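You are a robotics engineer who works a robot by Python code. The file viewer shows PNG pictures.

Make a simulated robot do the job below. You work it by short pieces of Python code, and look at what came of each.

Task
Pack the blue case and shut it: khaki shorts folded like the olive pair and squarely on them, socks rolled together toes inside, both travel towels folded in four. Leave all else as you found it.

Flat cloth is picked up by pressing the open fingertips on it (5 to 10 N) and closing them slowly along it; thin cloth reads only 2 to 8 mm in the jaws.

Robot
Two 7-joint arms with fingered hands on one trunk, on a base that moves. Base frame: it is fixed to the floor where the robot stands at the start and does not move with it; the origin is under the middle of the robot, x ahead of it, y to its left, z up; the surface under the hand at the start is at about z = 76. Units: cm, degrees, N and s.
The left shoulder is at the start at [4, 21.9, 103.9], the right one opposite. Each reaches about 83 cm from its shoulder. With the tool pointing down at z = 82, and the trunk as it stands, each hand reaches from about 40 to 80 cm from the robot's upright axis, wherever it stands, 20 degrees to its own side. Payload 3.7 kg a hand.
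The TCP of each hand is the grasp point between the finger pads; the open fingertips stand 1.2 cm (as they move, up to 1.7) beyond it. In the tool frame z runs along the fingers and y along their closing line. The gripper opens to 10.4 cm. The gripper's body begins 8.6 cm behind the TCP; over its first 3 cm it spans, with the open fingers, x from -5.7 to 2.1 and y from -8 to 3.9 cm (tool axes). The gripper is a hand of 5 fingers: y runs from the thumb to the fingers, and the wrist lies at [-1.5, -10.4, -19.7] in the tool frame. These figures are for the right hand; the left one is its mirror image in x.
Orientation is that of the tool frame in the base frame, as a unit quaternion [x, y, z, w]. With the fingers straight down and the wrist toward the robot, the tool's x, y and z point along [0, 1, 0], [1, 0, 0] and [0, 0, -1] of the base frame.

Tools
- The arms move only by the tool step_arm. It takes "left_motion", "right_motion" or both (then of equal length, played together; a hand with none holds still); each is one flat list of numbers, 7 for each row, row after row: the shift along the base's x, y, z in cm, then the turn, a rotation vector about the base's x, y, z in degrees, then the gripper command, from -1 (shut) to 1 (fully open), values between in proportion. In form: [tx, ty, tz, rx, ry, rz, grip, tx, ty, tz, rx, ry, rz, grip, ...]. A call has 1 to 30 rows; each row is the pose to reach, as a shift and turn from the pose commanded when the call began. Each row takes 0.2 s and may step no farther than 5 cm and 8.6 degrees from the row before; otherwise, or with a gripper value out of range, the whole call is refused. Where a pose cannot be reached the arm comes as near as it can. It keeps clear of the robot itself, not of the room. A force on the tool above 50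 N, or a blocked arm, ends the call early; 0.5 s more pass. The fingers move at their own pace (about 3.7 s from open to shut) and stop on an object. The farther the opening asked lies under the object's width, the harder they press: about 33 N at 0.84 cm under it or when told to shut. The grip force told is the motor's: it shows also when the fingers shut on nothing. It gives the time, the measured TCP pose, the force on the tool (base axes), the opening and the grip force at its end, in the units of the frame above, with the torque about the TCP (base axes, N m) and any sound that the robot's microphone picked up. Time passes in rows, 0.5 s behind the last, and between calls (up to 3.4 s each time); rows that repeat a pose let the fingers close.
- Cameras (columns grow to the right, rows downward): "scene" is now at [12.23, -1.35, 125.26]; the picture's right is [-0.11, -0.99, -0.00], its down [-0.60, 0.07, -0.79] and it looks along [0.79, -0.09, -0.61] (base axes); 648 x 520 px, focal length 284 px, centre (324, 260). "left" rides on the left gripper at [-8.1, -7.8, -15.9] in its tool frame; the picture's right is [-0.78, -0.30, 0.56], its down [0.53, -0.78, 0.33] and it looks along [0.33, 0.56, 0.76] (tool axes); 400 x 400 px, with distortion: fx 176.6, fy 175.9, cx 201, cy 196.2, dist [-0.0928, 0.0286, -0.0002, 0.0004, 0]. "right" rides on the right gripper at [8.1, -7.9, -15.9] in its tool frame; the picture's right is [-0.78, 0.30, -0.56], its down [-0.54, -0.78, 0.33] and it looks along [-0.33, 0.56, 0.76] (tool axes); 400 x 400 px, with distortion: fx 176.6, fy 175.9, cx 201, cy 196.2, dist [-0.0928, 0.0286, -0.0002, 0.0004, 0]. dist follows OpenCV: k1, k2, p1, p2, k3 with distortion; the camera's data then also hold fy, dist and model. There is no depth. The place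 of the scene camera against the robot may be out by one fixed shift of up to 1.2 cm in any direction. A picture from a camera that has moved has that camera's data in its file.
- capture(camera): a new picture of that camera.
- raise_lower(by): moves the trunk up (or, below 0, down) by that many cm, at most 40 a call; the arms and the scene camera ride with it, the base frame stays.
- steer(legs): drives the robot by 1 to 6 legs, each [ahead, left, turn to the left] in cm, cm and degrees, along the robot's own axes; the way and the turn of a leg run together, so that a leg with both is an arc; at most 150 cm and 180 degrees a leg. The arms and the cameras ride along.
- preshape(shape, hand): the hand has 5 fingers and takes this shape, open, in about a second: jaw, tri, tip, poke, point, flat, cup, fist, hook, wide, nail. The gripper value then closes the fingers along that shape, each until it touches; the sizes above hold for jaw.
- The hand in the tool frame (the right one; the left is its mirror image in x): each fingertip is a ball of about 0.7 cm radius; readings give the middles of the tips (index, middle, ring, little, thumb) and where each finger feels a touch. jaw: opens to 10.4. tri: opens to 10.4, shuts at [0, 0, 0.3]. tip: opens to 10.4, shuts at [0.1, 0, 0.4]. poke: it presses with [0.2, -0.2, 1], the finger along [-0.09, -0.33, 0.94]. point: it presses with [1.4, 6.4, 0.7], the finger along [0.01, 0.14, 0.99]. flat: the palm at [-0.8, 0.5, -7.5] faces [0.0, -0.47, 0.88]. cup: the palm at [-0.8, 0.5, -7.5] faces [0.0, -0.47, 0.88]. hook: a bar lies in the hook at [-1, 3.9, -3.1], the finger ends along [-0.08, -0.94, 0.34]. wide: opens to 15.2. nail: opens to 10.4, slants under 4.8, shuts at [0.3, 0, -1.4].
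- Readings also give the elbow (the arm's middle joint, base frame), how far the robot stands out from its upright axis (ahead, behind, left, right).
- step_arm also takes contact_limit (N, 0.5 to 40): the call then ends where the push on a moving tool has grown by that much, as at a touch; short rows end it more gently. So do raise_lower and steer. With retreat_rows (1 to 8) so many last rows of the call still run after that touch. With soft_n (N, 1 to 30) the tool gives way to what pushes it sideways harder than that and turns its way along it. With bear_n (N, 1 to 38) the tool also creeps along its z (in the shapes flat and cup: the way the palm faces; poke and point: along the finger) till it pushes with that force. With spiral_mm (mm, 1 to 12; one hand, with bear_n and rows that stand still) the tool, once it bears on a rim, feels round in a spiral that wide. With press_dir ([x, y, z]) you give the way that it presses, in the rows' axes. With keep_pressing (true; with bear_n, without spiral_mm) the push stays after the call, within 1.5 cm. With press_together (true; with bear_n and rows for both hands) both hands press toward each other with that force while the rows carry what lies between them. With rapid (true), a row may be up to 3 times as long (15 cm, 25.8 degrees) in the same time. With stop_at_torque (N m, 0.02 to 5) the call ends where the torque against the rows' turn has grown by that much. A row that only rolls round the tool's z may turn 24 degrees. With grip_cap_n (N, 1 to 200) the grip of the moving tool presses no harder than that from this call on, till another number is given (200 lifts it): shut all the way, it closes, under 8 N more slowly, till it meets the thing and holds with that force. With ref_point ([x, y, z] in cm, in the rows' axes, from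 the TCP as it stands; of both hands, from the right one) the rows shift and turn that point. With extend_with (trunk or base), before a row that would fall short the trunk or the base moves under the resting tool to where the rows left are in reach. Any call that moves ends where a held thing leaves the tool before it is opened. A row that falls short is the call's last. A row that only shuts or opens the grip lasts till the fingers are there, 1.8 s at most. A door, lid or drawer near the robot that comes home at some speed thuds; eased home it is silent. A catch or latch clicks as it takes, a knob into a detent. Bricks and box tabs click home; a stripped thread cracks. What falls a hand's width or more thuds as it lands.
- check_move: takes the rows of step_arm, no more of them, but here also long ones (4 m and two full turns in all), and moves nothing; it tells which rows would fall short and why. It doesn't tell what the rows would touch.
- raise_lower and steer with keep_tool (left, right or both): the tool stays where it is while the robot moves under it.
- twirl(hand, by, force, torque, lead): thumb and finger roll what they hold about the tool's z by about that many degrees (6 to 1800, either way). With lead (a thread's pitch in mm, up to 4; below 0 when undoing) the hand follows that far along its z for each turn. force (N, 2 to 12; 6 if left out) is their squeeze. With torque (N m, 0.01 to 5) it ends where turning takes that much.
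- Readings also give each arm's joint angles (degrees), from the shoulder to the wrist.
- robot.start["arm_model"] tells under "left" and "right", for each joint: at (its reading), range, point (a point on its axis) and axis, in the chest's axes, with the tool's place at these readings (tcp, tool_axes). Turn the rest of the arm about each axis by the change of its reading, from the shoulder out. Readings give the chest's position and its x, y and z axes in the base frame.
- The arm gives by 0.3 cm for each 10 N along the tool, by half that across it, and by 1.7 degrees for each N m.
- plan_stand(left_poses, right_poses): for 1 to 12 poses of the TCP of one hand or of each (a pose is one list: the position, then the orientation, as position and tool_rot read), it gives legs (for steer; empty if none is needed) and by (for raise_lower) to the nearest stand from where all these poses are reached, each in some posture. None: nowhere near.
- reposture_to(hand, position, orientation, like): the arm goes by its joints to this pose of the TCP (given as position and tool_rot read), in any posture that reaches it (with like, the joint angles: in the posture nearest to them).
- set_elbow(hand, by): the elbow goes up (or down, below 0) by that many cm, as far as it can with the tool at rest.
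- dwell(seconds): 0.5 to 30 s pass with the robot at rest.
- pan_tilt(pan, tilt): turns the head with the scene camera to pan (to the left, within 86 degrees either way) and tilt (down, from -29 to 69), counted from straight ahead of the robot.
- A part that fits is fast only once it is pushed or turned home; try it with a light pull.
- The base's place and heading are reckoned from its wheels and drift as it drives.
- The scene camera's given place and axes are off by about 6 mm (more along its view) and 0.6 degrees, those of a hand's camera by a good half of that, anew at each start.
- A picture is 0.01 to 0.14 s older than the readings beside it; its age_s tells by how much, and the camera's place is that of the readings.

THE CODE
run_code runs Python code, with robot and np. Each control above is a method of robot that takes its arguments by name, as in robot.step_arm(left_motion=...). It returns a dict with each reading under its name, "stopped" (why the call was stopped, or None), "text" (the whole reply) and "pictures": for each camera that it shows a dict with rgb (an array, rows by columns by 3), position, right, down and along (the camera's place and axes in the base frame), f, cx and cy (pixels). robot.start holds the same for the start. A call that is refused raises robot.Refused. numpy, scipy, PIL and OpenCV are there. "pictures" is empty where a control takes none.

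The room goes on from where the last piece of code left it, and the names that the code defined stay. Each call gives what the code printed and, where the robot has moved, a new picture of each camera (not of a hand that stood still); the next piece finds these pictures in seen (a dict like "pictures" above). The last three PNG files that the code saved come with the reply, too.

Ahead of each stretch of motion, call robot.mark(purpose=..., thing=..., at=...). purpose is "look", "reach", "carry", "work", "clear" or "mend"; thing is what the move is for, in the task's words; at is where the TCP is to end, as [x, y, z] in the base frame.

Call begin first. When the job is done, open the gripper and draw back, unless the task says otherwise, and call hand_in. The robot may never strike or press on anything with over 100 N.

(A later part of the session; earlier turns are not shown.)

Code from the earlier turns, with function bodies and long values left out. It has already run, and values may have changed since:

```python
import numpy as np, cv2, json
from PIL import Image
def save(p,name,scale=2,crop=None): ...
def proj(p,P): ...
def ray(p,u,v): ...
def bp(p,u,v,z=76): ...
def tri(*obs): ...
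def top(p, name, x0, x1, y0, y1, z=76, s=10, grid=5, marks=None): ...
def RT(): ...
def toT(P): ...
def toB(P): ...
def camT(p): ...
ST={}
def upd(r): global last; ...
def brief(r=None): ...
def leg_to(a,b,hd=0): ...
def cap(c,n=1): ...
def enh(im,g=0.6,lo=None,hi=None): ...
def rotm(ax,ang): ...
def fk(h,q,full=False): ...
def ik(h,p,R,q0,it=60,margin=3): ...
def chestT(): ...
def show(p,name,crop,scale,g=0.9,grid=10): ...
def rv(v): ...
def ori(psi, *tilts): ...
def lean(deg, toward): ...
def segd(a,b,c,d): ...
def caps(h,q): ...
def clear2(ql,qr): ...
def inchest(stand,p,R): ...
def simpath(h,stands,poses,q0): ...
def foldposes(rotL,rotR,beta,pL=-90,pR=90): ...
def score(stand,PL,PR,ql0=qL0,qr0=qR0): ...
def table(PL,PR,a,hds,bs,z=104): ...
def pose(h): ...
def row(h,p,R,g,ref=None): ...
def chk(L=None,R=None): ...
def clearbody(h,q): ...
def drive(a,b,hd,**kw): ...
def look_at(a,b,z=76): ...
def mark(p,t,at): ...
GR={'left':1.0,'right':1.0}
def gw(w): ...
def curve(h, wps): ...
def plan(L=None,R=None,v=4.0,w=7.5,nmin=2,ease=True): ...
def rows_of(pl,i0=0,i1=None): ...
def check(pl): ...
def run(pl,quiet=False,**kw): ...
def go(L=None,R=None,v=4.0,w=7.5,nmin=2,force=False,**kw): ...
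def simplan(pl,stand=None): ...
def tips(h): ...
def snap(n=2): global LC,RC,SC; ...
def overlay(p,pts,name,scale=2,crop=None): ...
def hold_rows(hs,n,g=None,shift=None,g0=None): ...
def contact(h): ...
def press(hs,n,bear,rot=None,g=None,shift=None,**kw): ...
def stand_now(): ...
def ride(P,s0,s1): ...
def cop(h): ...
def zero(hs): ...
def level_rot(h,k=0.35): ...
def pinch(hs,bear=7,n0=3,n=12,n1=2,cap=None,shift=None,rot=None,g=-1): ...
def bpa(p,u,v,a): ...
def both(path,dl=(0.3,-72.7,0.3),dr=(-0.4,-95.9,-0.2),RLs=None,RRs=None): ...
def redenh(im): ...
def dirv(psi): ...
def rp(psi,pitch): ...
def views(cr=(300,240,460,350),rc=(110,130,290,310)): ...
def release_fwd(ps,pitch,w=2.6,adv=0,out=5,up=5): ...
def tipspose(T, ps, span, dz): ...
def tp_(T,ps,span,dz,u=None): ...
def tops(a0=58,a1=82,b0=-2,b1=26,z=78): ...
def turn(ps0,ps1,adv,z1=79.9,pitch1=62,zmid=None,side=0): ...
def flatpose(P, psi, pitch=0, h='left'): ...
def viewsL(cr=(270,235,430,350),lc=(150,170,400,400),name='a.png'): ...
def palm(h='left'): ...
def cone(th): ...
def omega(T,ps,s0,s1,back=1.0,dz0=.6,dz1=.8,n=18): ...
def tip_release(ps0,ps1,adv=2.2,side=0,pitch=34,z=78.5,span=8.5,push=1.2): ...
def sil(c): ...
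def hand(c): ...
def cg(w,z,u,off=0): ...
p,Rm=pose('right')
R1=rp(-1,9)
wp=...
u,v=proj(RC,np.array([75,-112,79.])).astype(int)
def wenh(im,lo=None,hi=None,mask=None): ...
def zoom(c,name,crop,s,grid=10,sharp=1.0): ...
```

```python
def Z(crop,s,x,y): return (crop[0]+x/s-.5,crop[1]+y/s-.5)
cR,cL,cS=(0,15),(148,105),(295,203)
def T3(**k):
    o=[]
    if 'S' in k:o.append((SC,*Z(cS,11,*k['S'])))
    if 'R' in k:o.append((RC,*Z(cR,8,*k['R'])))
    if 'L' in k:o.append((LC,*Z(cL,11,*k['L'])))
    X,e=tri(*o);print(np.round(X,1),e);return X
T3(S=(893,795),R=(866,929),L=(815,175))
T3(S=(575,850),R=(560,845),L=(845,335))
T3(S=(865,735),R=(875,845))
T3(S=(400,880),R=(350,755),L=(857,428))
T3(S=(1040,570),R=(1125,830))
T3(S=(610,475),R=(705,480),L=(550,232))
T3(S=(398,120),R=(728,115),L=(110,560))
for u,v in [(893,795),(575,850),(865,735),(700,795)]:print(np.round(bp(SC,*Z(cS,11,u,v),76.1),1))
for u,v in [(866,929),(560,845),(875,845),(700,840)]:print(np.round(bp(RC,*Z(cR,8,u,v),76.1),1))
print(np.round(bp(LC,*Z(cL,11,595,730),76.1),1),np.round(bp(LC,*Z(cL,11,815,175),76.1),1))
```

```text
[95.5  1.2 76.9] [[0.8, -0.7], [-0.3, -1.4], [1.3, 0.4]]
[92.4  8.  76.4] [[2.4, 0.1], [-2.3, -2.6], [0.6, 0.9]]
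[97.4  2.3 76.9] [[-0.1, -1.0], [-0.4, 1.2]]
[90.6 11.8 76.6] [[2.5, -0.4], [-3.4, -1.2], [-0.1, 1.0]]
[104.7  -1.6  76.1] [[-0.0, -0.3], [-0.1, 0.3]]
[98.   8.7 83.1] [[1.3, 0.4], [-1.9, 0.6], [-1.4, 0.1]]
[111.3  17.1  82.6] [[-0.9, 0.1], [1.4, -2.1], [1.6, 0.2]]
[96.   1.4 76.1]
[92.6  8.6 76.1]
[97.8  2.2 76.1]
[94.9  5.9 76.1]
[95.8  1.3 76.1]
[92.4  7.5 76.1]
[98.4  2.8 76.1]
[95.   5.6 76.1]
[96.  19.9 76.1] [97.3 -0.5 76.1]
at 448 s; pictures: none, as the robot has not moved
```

```python
C1=np.array([95.9,1.35,0]);h1=dirv(117);h2=dirv(27)
G=C1+h1*3.3+h2*1.15
print(G)
Rw=[(G+[-6,-8,89],rp(70,0),gw(4),1),(G+[-.6,-.3,81.5],ori(115,lean(8,207)),gw(3.0),2),(G+[0,0,77.5],ori(117,lean(8,207)),gw(3.0),2.6)]
print(check(plan(R=Rw,v=3)))
for tgt,o in (([78,-12,125],rp(45,-25)),([75,-12,132],rp(45,-45)),([72,-12,135],rp(30,-60))):
    print(check(plan(R=Rw+[(G+[-2,-1,90],rp(110,0),-1,3.5),(np.array(tgt,float),o,-1,6)],v=4.5)))
```

```text
[95.42648885  4.8124106   0.        ]
(18, 'right hand would fall short: row 15, 16, 17, 18 (row 15: the arm is stretched; short by 1.2 cm and 5.0 degrees; no clear posture reaches the last pose from here; it does with the base 10.0 cm ahead and 0.0 to the left; with extend_with the robot looks for a place from which the rows are in reach)')
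(30, 'right hand would fall short: row 15, 16, 17, 18, 19, 20 (row 15: the arm is stretched; short by 1.5 cm and 6.0 degrees; another posture of the arm reaches the last pose; with extend_with the robot looks for a place from which the rows are in reach)')
(32, 'right hand would fall short: row 14, 15, 16, 17, 18, 19 (row 14: the arm is stretched; short by 1.3 cm and 6.0 degrees; another posture of the arm reaches the last pose; with extend_with the robot looks for a place from which the rows are in reach)')
(34, 'right hand would fall short: row 13, 14, 15, 16, 17, 18 (row 13: the arm is stretched; short by 1.3 cm and 6.0 degrees; another posture of the arm reaches the last pose; with extend_with the robot looks for a place from which the rows are in reach)')
at 448 s; pictures: scene
```

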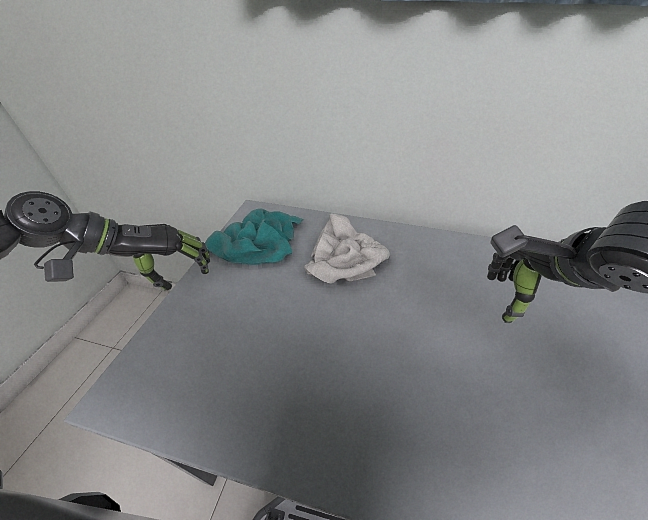

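```python
for psi,ln in ((117,18),(117,26),(105,15),(105,22)):
    o=ori(psi,lean(ln,psi+90))
    Rw=[(G+[-6,-8,89],ori(70,lean(ln*.6,180)),gw(4),1),(G+[-1,-.5,81.5],o,gw(3.0),2),(G+[0,0,77.0],o,gw(3.0),2.6)]
    print(psi,ln,check(plan(R=Rw,v=3))[1][:140])
    for tgt,oo in (([78,-12,125],rp(45,-25)),([75,-12,132],rp(45,-45))):
        print('   ',check(plan(R=Rw+[(G+[-4,-2,90],o,-1,3.5),(np.array(tgt,float),oo,-1,6)],v=4.5))[1][:140])
```

```text
117 18 right hand would fall short: row 18, 19 (row 18: the arm is stretched; short by 2.9 cm and 0.0 degrees; the last pose is in reach with the t
    right hand would fall short: row 16, 17 (row 16: the arm is stretched; short by 1.5 cm and 3.0 degrees; another posture of the arm reaches t
    right hand would fall short: row 16, 17 (row 16: the arm is stretched; short by 2.4 cm and 1.0 degrees; another posture of the arm reaches t
117 26 every row is in reach
    every row is in reach
    every row is in reach
105 15 right hand would fall short: row 17 (row 17: joint 4 at its end (1 is at the shoulder); short by 1.5 cm and 0.0 degrees; the last pose is in
    every row is in reach
    every row is in reach
105 22 every row is in reach
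    every row is in reach
    every row is in reach
at 448 s; pictures: scene
```

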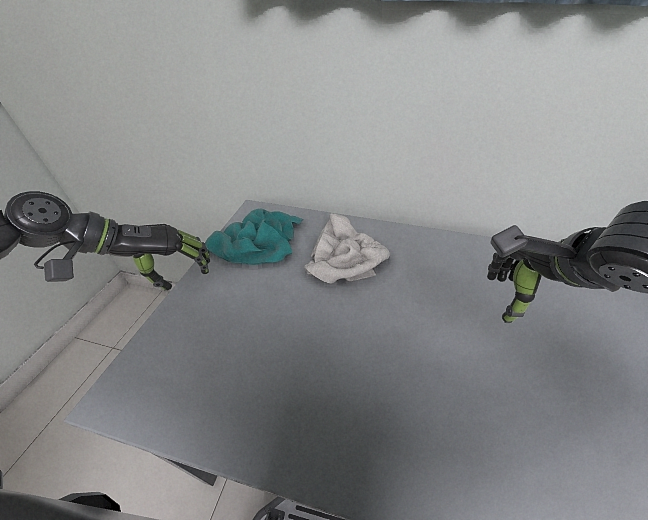

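```python
mark('reach','white travel towel',G+[0,0,77])
upd(robot.preshape(shape='tip',hand='right'));GR['right']=1
oC=ori(115,lean(27,205))
Rw=[(G+[-7,-9,89],ori(70,lean(16,180)),gw(4.5),1),(G+[-1.3,-.7,80.3],oC,gw(3.0),2.1)]
go(R=Rw,v=3,nmin=14)
print(ST['right_fingertips']);print(np.round(tips('right'),1))
snap(4)
show(RC,'a.png',(90,110,330,350),4,g=.9)
Image.fromarray(np.hstack([top(RC,None,86,106,-6,14,z=76.1,s=36,marks=tips('right')[[0,4]]),top(SC,None,86,106,-6,14,z=76.1,s=36,marks=tips('right')[[0,4]])])).save('b.png')
```

```text
t=453.0 stop=None base(T)=[32.4  1.8] hd=-0.2 chest z=112.5
 left T=[74.35 38.92 90.03] w=6.12 gf=0.1 F=[-0.4  0.1 -0.1] q=[49.5, 91.4, -59.8, 104.5, 128.0, -44.8, -56.5]
 right T=[94.11  4.11 80.26] w=3.08 gf=0.1 F=[-0.6  0.2  0.1] q=[65.7, 7.7, -61.8, 45.0, 94.4, -63.7, -102.5]
[[0.05, 2.25, 0.43], [-0.84, -0.37, -4.7], [-2.47, -0.67, -5.56], [-3.66, -0.79, -6.14], [0.06, -2.33, 0.33]]
[[93.3  6.2 79.8]
 [93.   3.2 84.8]
 [94.1  3.4 86.3]
 [94.9  3.6 87.4]
 [95.2  2.  79.9]]
at 453 s; pictures: scene, right, a.png, b.png
```

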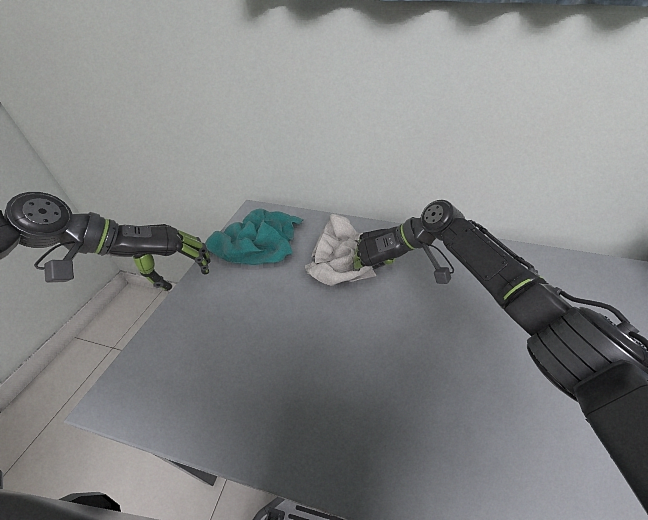

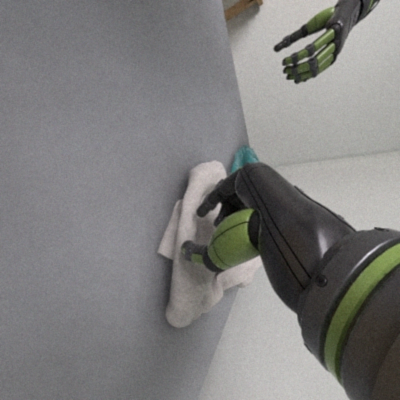

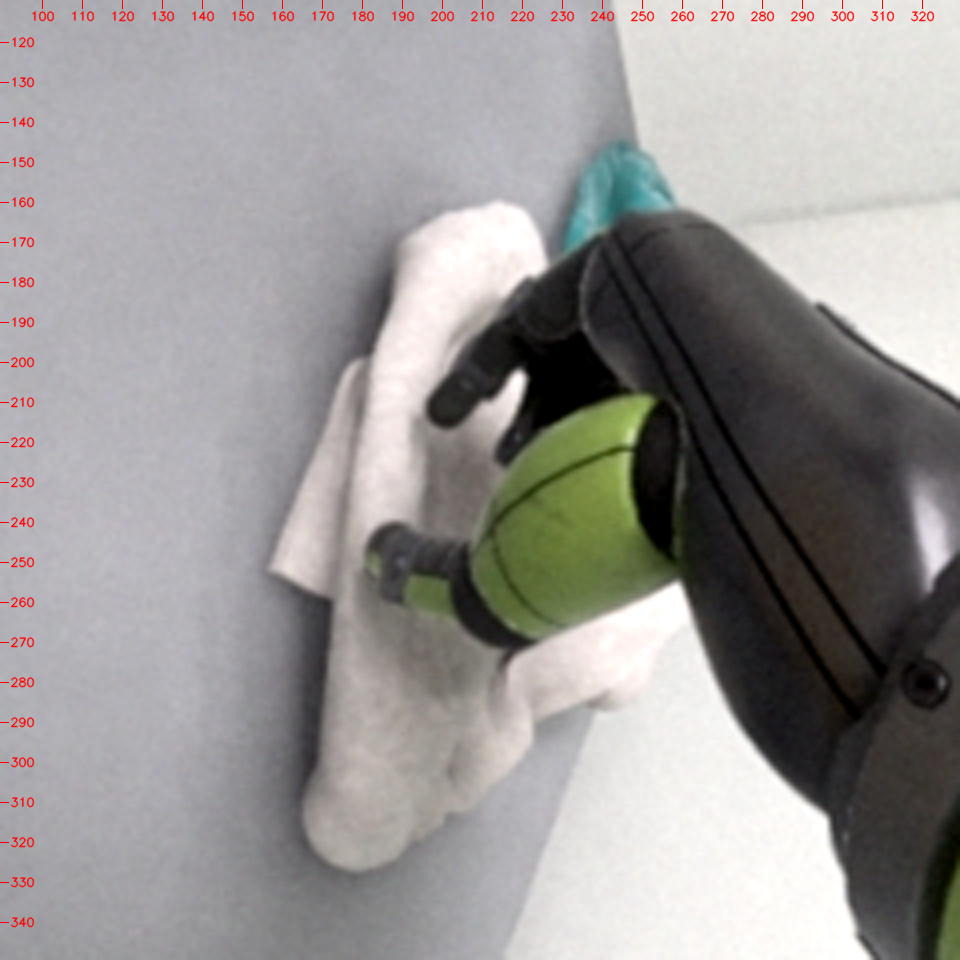

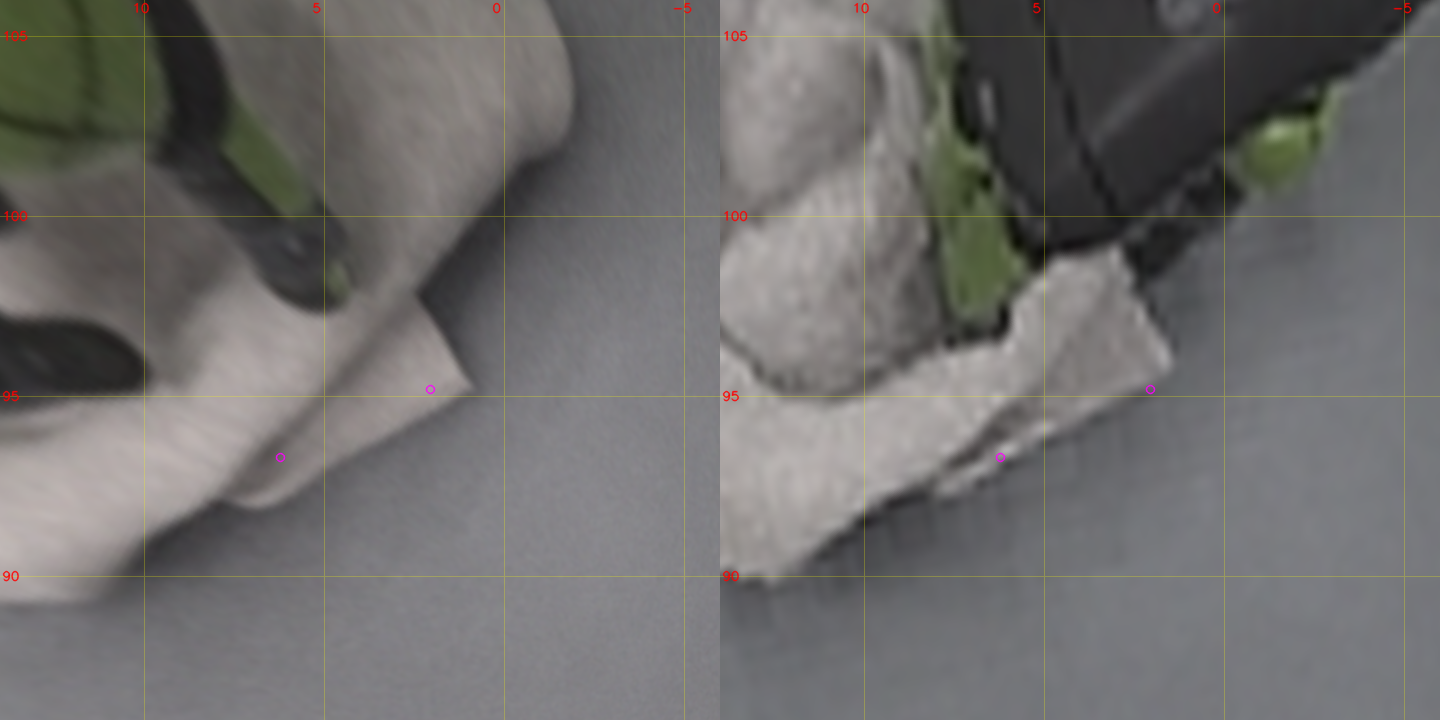

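```python
oC=ori(120,lean(27,208))
zero(['right'])
Gt=np.array([94.7,3.85,0])
go(R=[(Gt+[-.7,-.4,78.3],oC,gw(2.55),1),(Gt+[0,0,77.35],oC,gw(2.55),1.8)],v=.8,nmin=4)
press(['right'],4,6,press_dir=[0,0,-1])
print(np.round(tips('right')[[0,4]],1),cop('right'))
snap(2);show(RC,'a.png',(130,150,290,310),6,g=.9)
```

```text
t=454.6 stop=None base(T)=[32.4  1.8] hd=-0.2 chest z=112.5
 left T=[74.34 38.93 90.02] w=6.12 gf=0.0 F=[-0.3  0.  -0.1] q=[49.5, 91.4, -59.8, 104.5, 128.0, -44.8, -56.5]
 right T=[94.69  3.85 77.31] w=2.43 gf=0.1 F=[-0.7  0.2  0.5] q=[66.4, 1.5, -60.0, 29.5, 96.5, -66.9, -116.7]
t=455.9 stop=None base(T)=[32.4  1.8] hd=-0.2 chest z=112.5
 left T=[74.33 38.92 90.02] w=6.12 gf=0.0 F=[-0.5  0.  -0.1] q=[49.5, 91.2, -59.8, 104.3, 127.9, -44.9, -56.4]
 right T=[94.73  3.91 77.  ] w=2.39 gf=0.1 F=[-1.1  0.4  5.5] q=[66.4, 0.7, -59.5, 27.6, 96.7, -66.8, -118.2]
right F=[-1.1  0.4  5.5] centre(a,b)=(0.9,1.2) []
[[94.   5.7 76.6]
 [95.9  2.2 76.8]] (np.float64(1.547201171393367), np.float64(4.959820722594437))
at 456 s; pictures: scene, right, a.png
```

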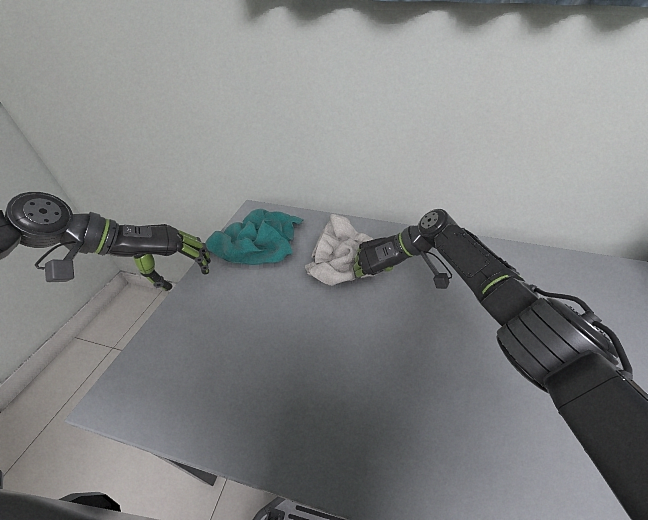

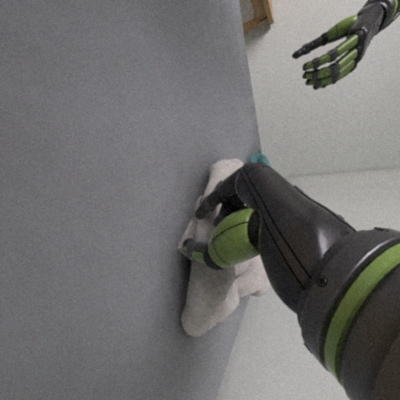

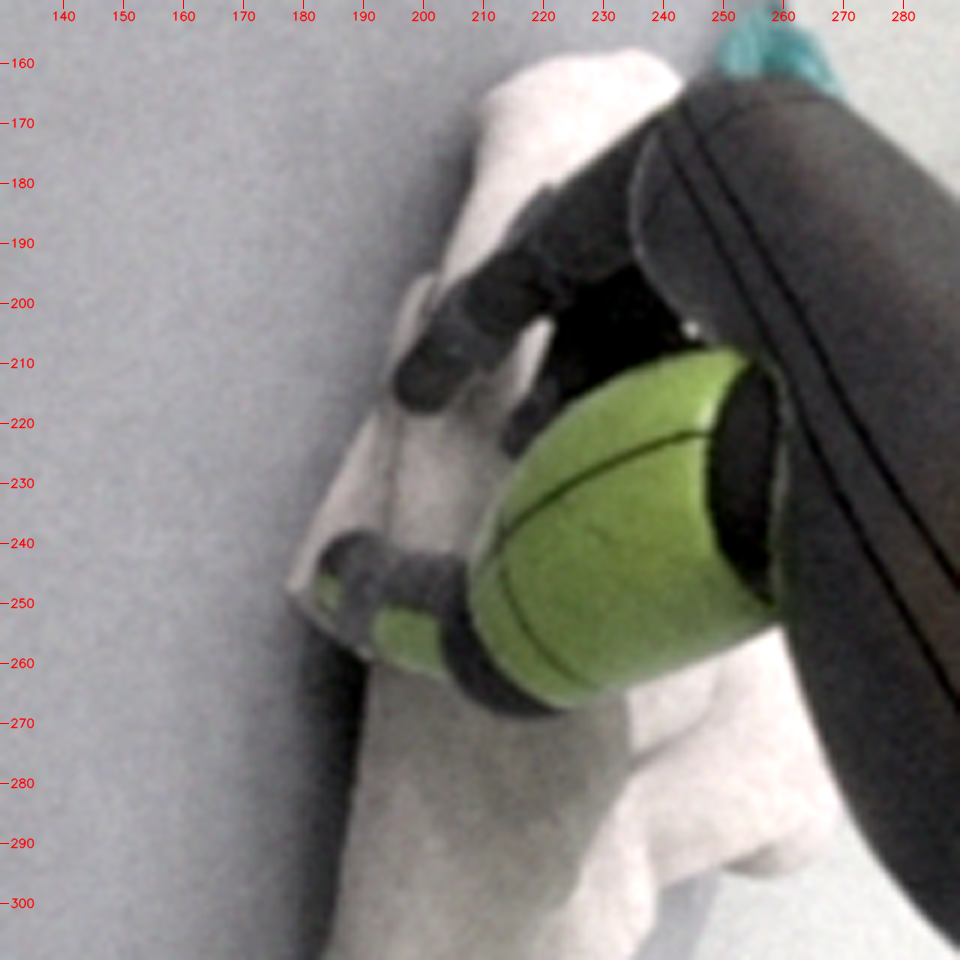

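```python
def pinch2(hs,bear=7,n0=3,n=12,n1=2,cap=None,shift=None,rot=None,g=-1,**kw):
    k={}
    for h in hs:
        rows=[]
        for i in range(n0+n+n1):
            f=float(np.clip((i+1-n0)/n,0,1));s=np.zeros(3) if not shift or h not in shift else toB(np.array(shift[h],float))*f
            rr=np.zeros(3) if not rot or h not in rot else toB(rot[h])*min(1,(i+1)/max(n0,1))
            rows+=[*map(float,s),*map(float,rr),GR[h]+(g-GR[h])*f]
        k[h+'_motion']=rows
    if cap:k['grip_cap_n']=cap
    r=upd(robot.step_arm(**k,bear_n=bear,**kw))
    for h in hs:GR[h]=g
    brief()
    for h in hs:print(h,ST[h+'_fingertips'],np.round(cop(h),1))
    return r
mark('work','white travel towel',[94.2,4.7,77])
pinch2(['right'],bear=6,n0=3,n=9,n1=2,cap=20,shift={'right':dirv(120)*.9+dirv(210)*.25},rot={'right':lean(-2.5,120)},press_dir=[0,0,-1])
snap(2);show(RC,'a.png',(130,150,290,310),6,g=.9);
```

```text
t=458.8 stop=None base(T)=[32.4  1.8] hd=-0.2 chest z=112.5
 left T=[74.33 38.91 90.04] w=6.12 gf=0.0 F=[-0.5  0.   0. ] q=[49.5, 91.3, -59.8, 104.3, 128.0, -44.9, -56.5]
 right T=[94.19  4.42 76.56] w=0.57 gf=20.1 F=[ 0.4 -1.7  6.5] q=[65.4, 0.5, -58.1, 27.1, 97.6, -67.0, -119.0]
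right [[0.16, 0.21, 0.13], [-0.78, -0.26, -5.87], [-2.55, -0.52, -6.52], [-3.71, -0.59, -7.01], [-0.27, -0.56, 0.13]] [0.4 5.8]
at 459 s; pictures: scene, right, a.png
```

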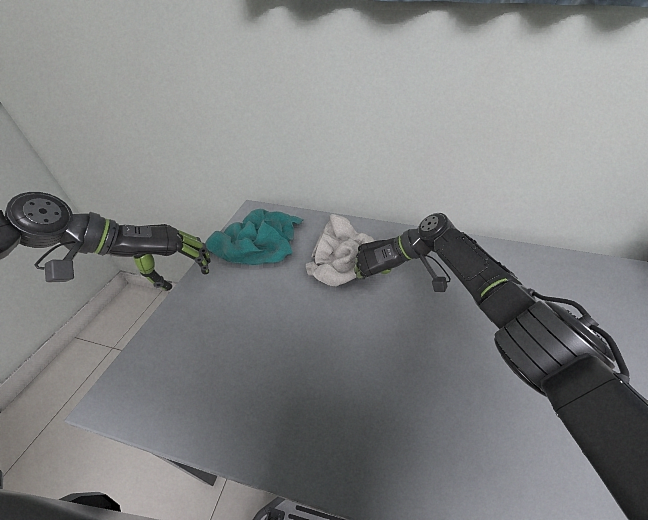

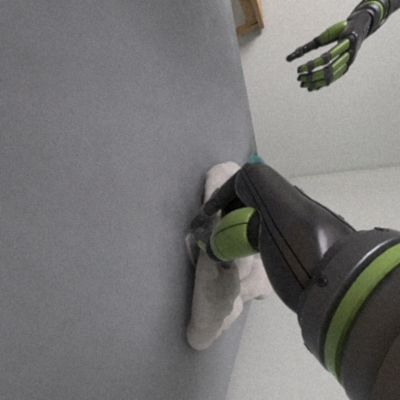

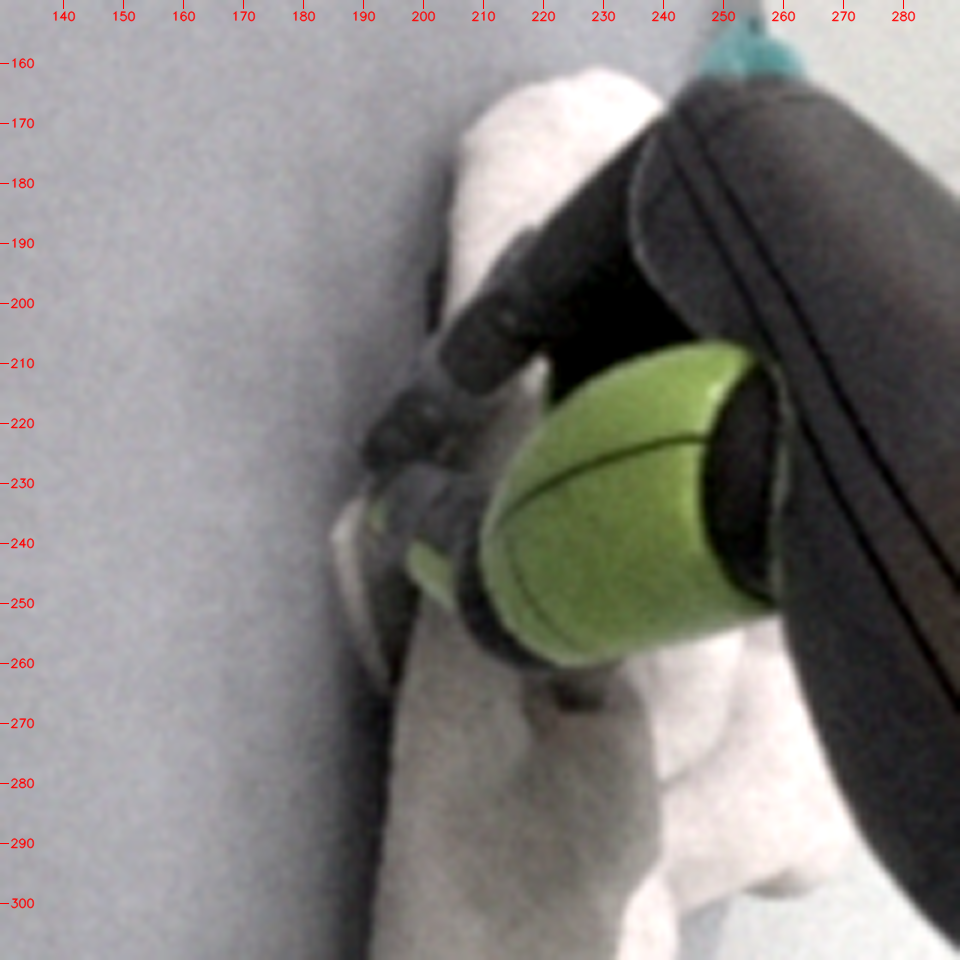

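```python
p,Rm=pose('right')
mark('work','white travel towel',p+[-4,-2,4])
go(R=[(p+[-.6,-.3,1.3],Rm,-1,1),(p+[-4,-2,4],Rm,-1,2.5)],v=1.2)
print(ST['right_fingertips'])
snap(3);show(RC,'a.png',(110,130,310,330),5,g=.9)
Image.fromarray(np.hstack([top(RC,None,86,106,-6,14,z=76.1,s=36,marks=tips('right')[[0,4]]),top(SC,None,86,106,-6,14,z=76.1,s=36,marks=tips('right')[[0,4]])])).save('b.png')
```

```text
t=459.8 stop=stopped in row 4 (right hand): the held thing left the tool; the commanded pose is now the measured one base(T)=[32.4  1.8] hd=-0.2 chest z=112.5
 left T=[74.33 38.91 90.05] w=6.12 gf=0.0 F=[-0.6  0.1 -0.1] q=[49.5, 91.4, -59.8, 104.4, 128.0, -44.8, -56.5]
 right T=[92.5   3.75 78.48] w=0.0 gf=4.2 F=[-0.2  0.4 -0.2] q=[62.8, 8.0, -59.2, 44.6, 95.4, -66.7, -108.4]
  ! right off by 3.4 cm 0.2 deg
[[0.15, 0.46, 0.3], [-0.8, -0.35, -5.05], [-2.54, -0.63, -5.86], [-3.63, -0.92, -6.42], [-0.2, -0.63, 0.29]]
at 460 s; pictures: scene, right, a.png, b.png
```

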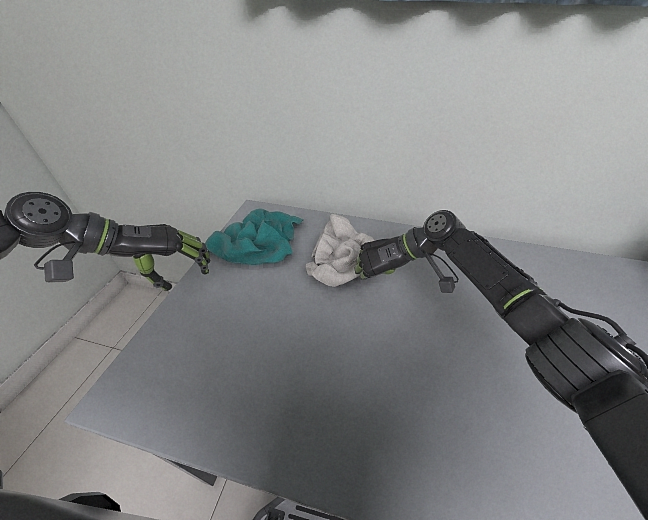

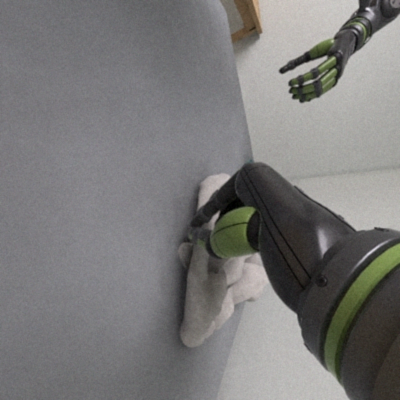

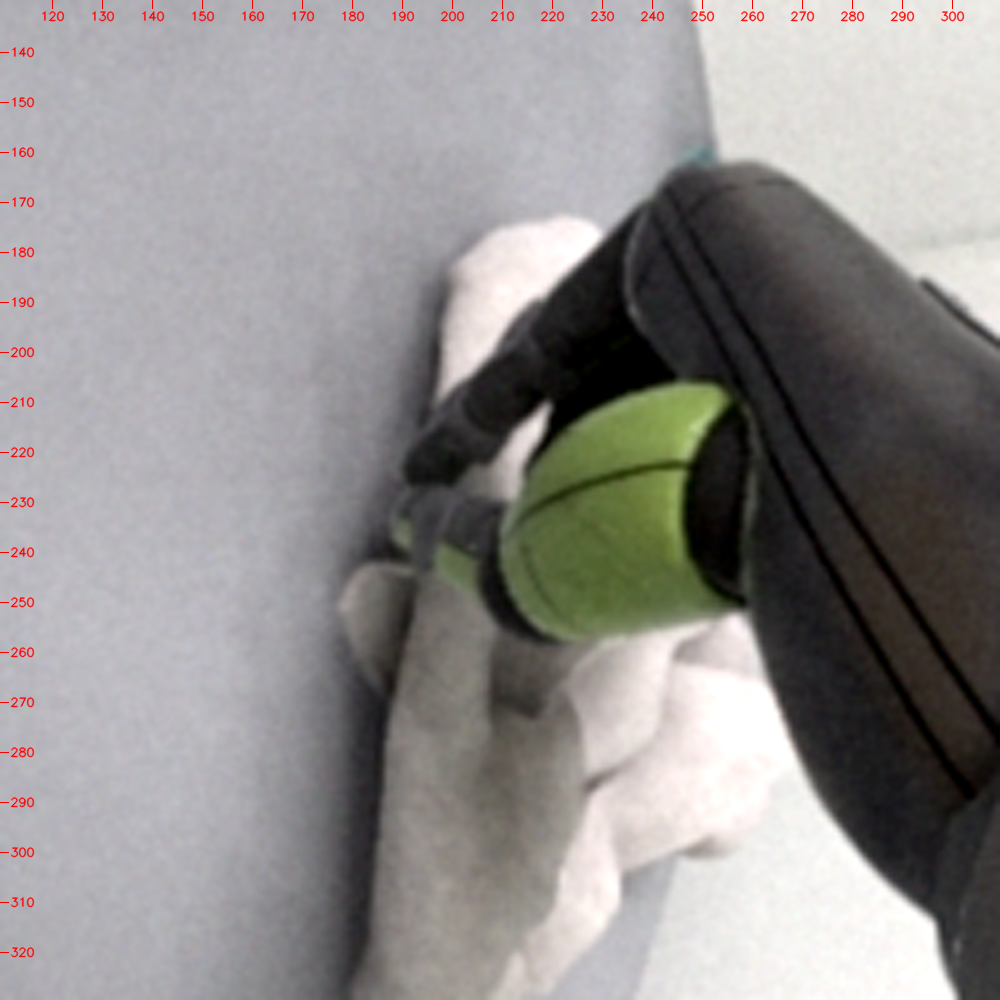

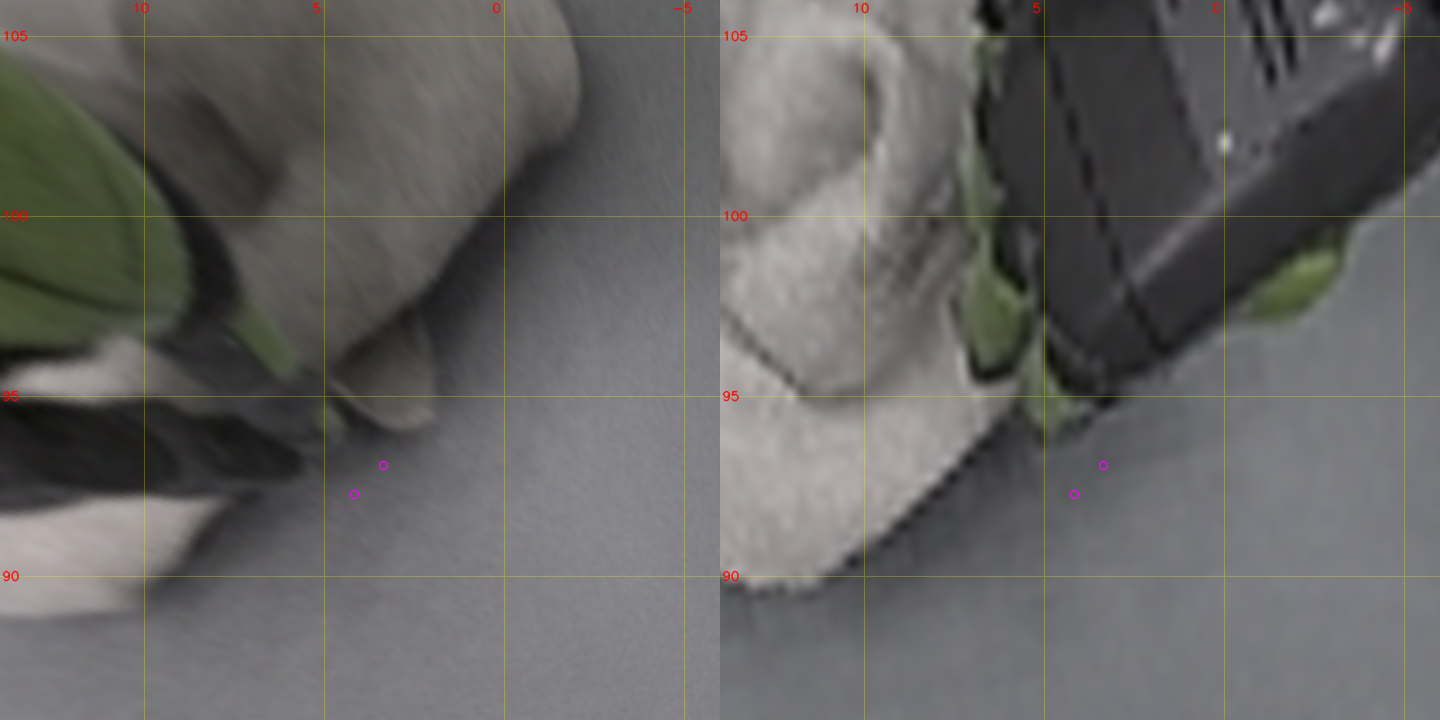

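```python
p,Rm=pose('right')
Rw=[(p+[-3,-3,5],ori(108,lean(20,200)),gw(3),1),(np.array([84,-12,90.]),rp(55,0),gw(5),3)]
Lw=[(np.array([88.5,24,85.5]),ori(-25,lean(12,180)),gw(4.5))]
mark('mend','white travel towel',Lw[0][0])
go(L=Lw,R=Rw,v=2.6)
upd(robot.preshape(shape='jaw',hand='right'));GR['right']=1
snap(6)
u,v=proj(LC,np.array([98,15,78.])).astype(int);print(u,v)
zoom(LC,'a.png',(max(u-100,0),max(v-100,0),min(u+100,400),min(v+100,400)),5);zoom(SC,'c.png',(290,203,400,293),10,sharp=.3);
u,v=proj(RC,np.array([98,10,78.])).astype(int);zoom(RC,'b.png',(max(u-80,0),max(v-70,0),min(u+80,400),min(v+70,400)),6);
```

```text
t=463.1 stop=None base(T)=[32.4  1.8] hd=-0.2 chest z=112.5
 left T=[88.52 23.95 85.47] w=4.52 gf=0.1 F=[-0.3  0.1 -0.3] q=[55.2, 54.8, -61.9, 103.9, 48.0, -50.0, 24.6]
 right T=[ 84.03 -12.06  90.06] w=4.94 gf=0.0 F=[-0.2  0.3 -0.3] q=[63.4, 44.1, -57.7, 98.9, 77.8, -68.5, -8.1]
234 171
at 464 s; pictures: scene, right, left, a.png, c.png, b.png
```

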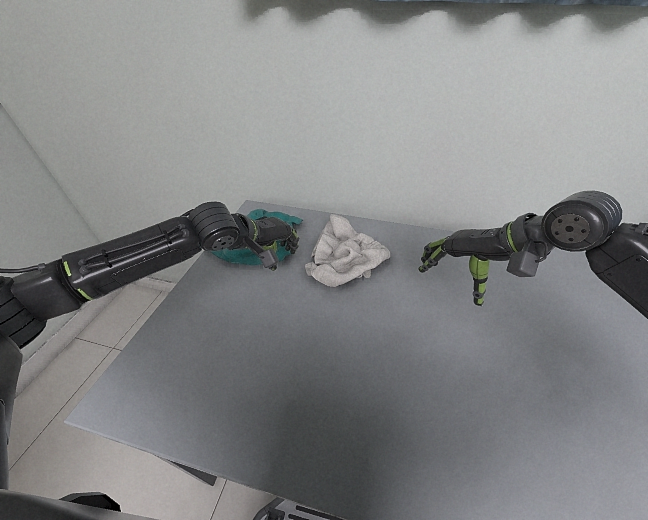

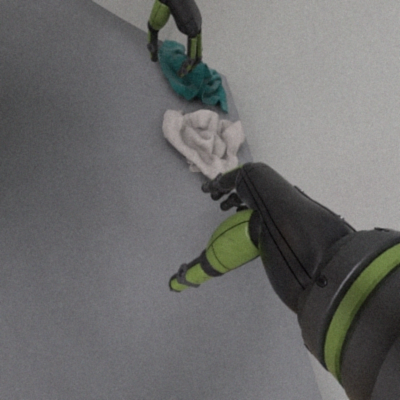

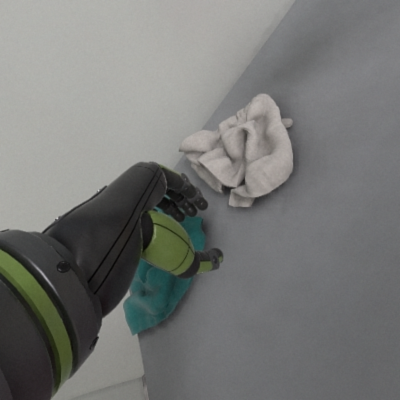

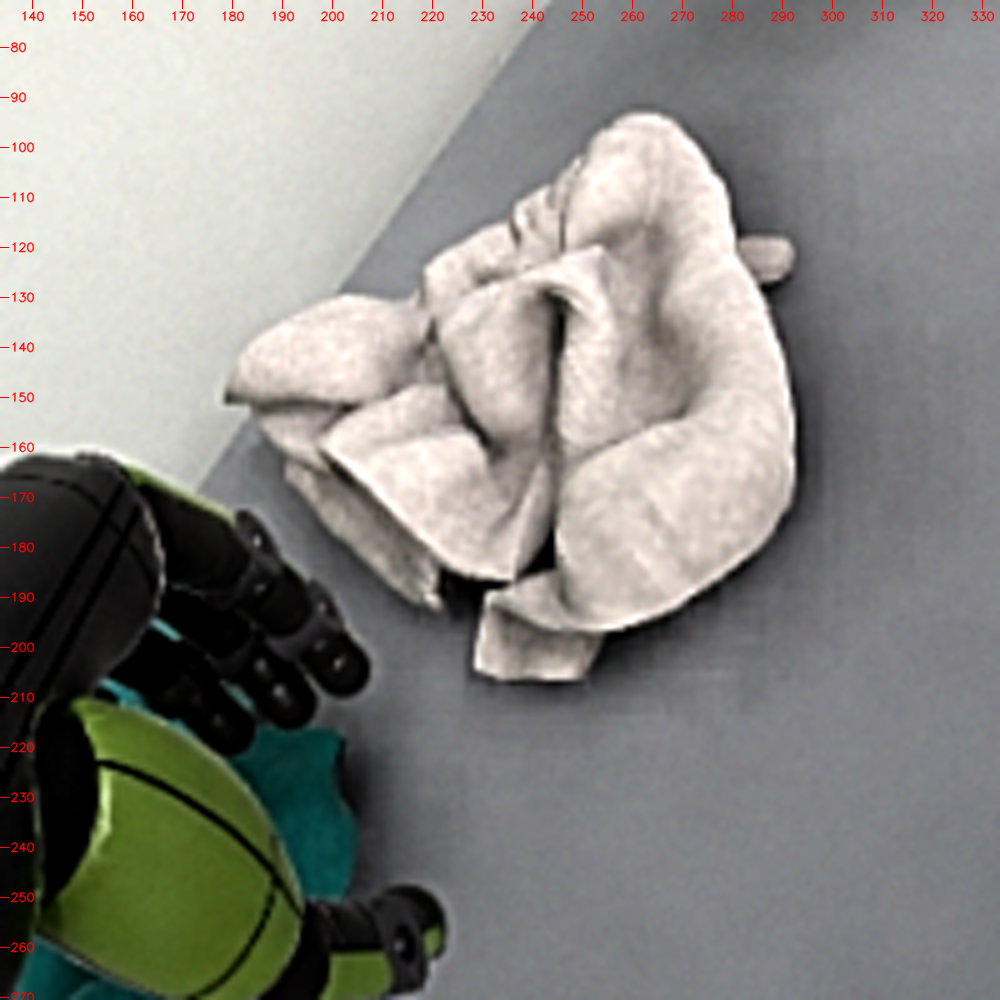

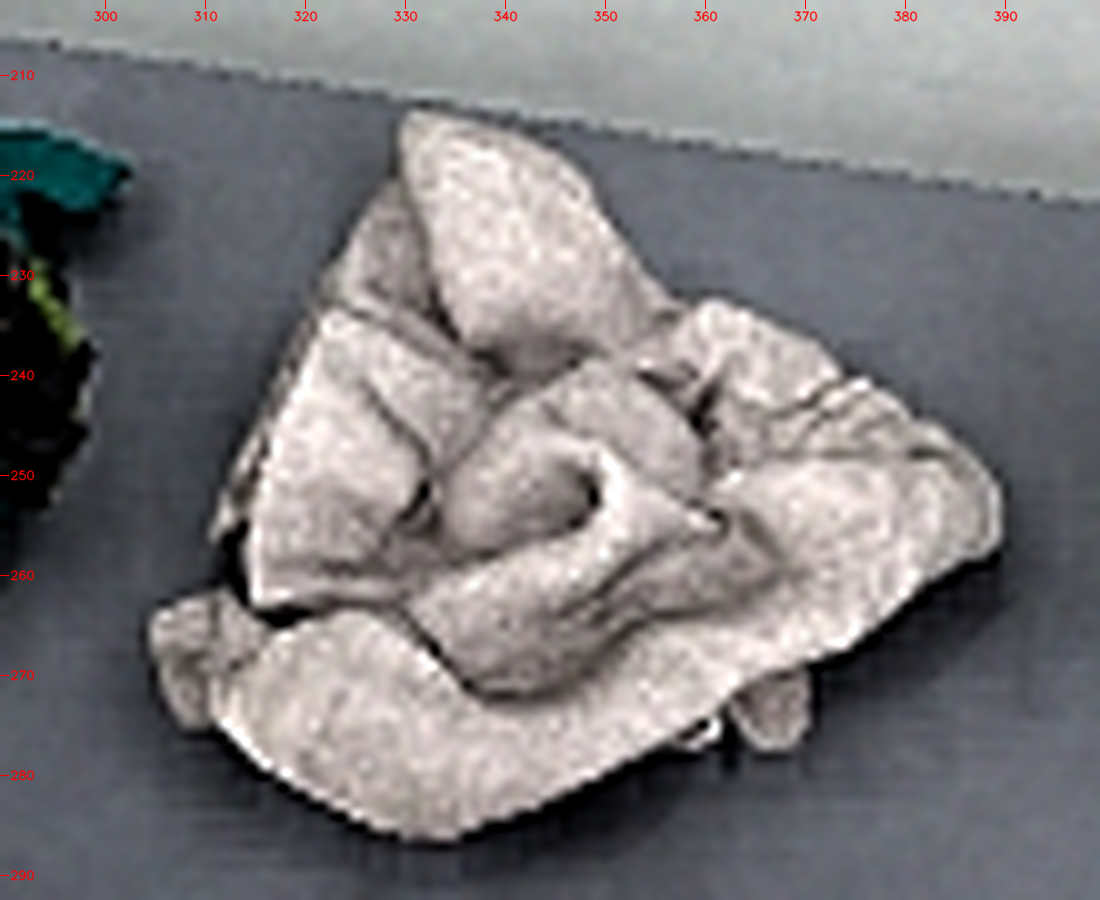

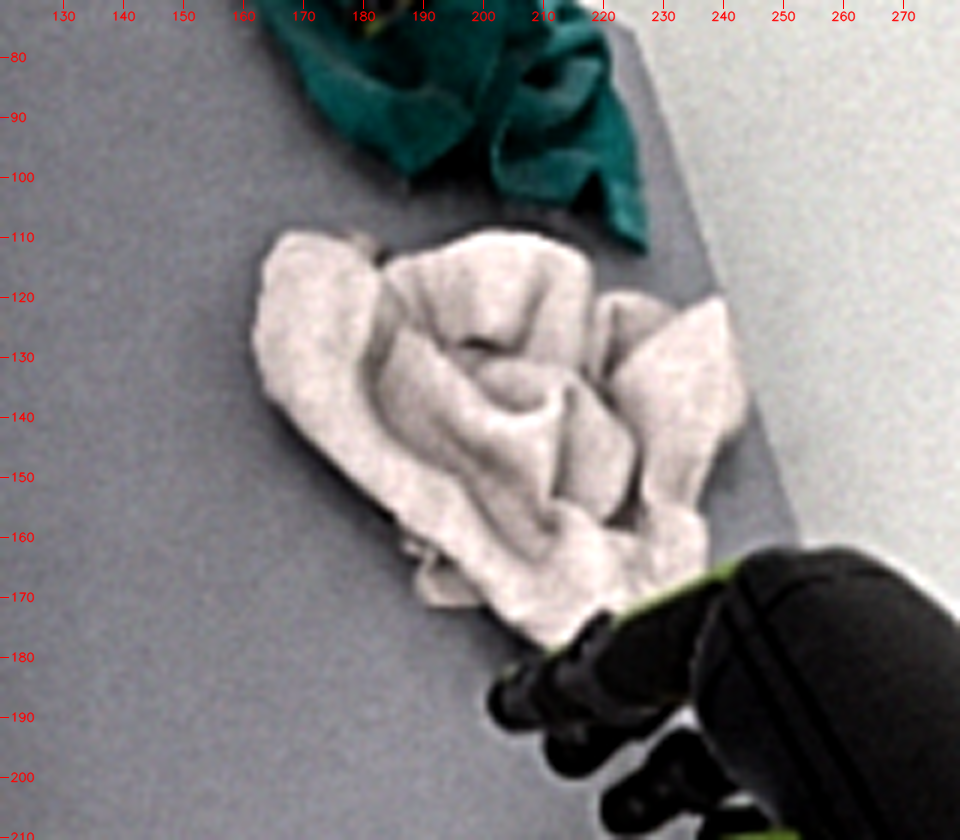

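```python
for nm,l,s in (('A',(231,189),(311.5,261.5)),('B',(229,205),(304.7,265)),('C',(251,207),(309,275.3)),('D',(248,196),(311,271)),('leaf',(247,166),(326,263.5)),('E',(236,186),(314.7,263))):
    X,e=tri((LC,*l),(SC,*s));print(nm,np.round(X,1),e,np.round(bp(LC,*l,76.2),1))
Image.fromarray(np.hstack([wenh(top(LC,None,86,106,8,28,z=76.8,s=36)),wenh(top(SC,None,86,106,8,28,z=76.8,s=36))])).save('b.png')
```

```text
A [93.7 18.2 80.2] [[1.3, 0.6], [-0.0, -0.8]] [98.  17.9 76.2]
B [94.5 20.4 77.5] [[1.3, 0.8], [0.1, -0.9]] [96.1 20.5 76.2]
C [92.2 18.7 76. ] [[0.1, 0.1], [0.0, -0.1]] [92.1 18.7 76.2]
D [91.3 17.8 79. ] [[0.7, 0.6], [0.1, -0.5]] [93.9 17.4 76.2]
leaf [93.2 14.3 80.8] [[1.1, 0.6], [0.0, -0.7]] [98.1 12.8 76.2]
E [93.8 17.4 79.6] [[1.0, 0.6], [0.0, -0.7]] [97.5 17.  76.2]
at 464 s; pictures: b.png
```

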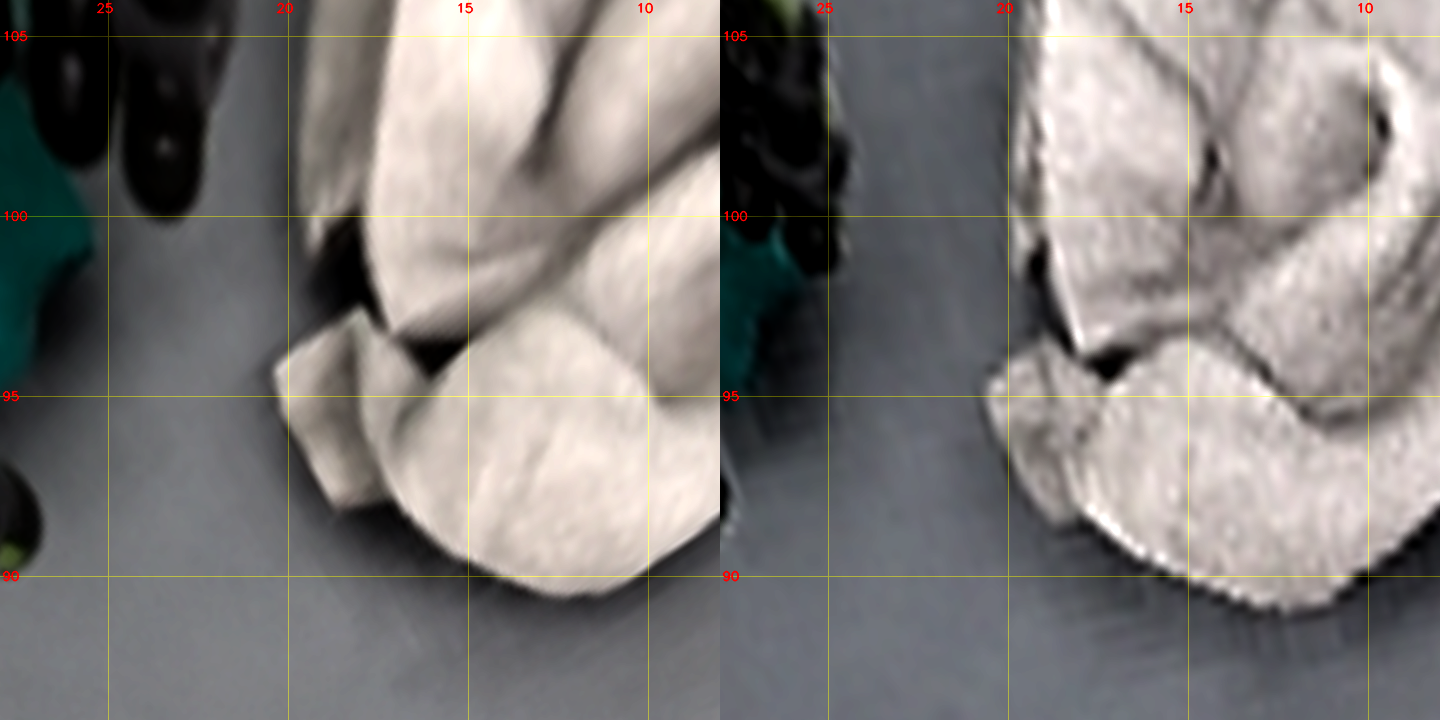

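```python
oL=ori(-43,lean(14,47))
Pc=np.array([93.8,19.3,78.2]);xo=dirv(47);yo=dirv(-43)
Lw=[(Pc+xo*2.6-yo*.9+[-.5,0,3.5],oL,gw(3.4),1),(Pc+xo*2.2-yo*.7+[0,0,.5],oL,gw(3.0),1.8)]
mark('reach','white travel towel',Pc)
go(L=Lw,v=1.6,nmin=6)
print(np.round(tips('left'),1))
snap(5)
zoom(LC,'a.png',(130,130,300,300),6);zoom(SC,'c.png',(275,225,365,295),11,sharp=.3);
```

```text
t=466.3 stop=None base(T)=[32.4  1.8] hd=-0.2 chest z=112.5
 left T=[94.78 21.41 78.71] w=3.0 gf=0.1 F=[-0.5  0.2  0. ] q=[63.1, 29.5, -59.2, 47.6, 94.3, -61.3, -35.0]
 right T=[ 83.99 -12.11  90.01] w=10.22 gf=0.0 F=[-0.1  0.2 -0.3] q=[63.3, 44.2, -57.6, 99.2, 77.7, -68.5, -8.0]
[[96.  19.5 78.5]
 [97.  20.6 78. ]
 [98.2 21.7 78.1]
 [99.5 22.9 78.9]
 [93.1 22.8 78.4]]
at 466 s; pictures: scene, left, a.png, c.png
```

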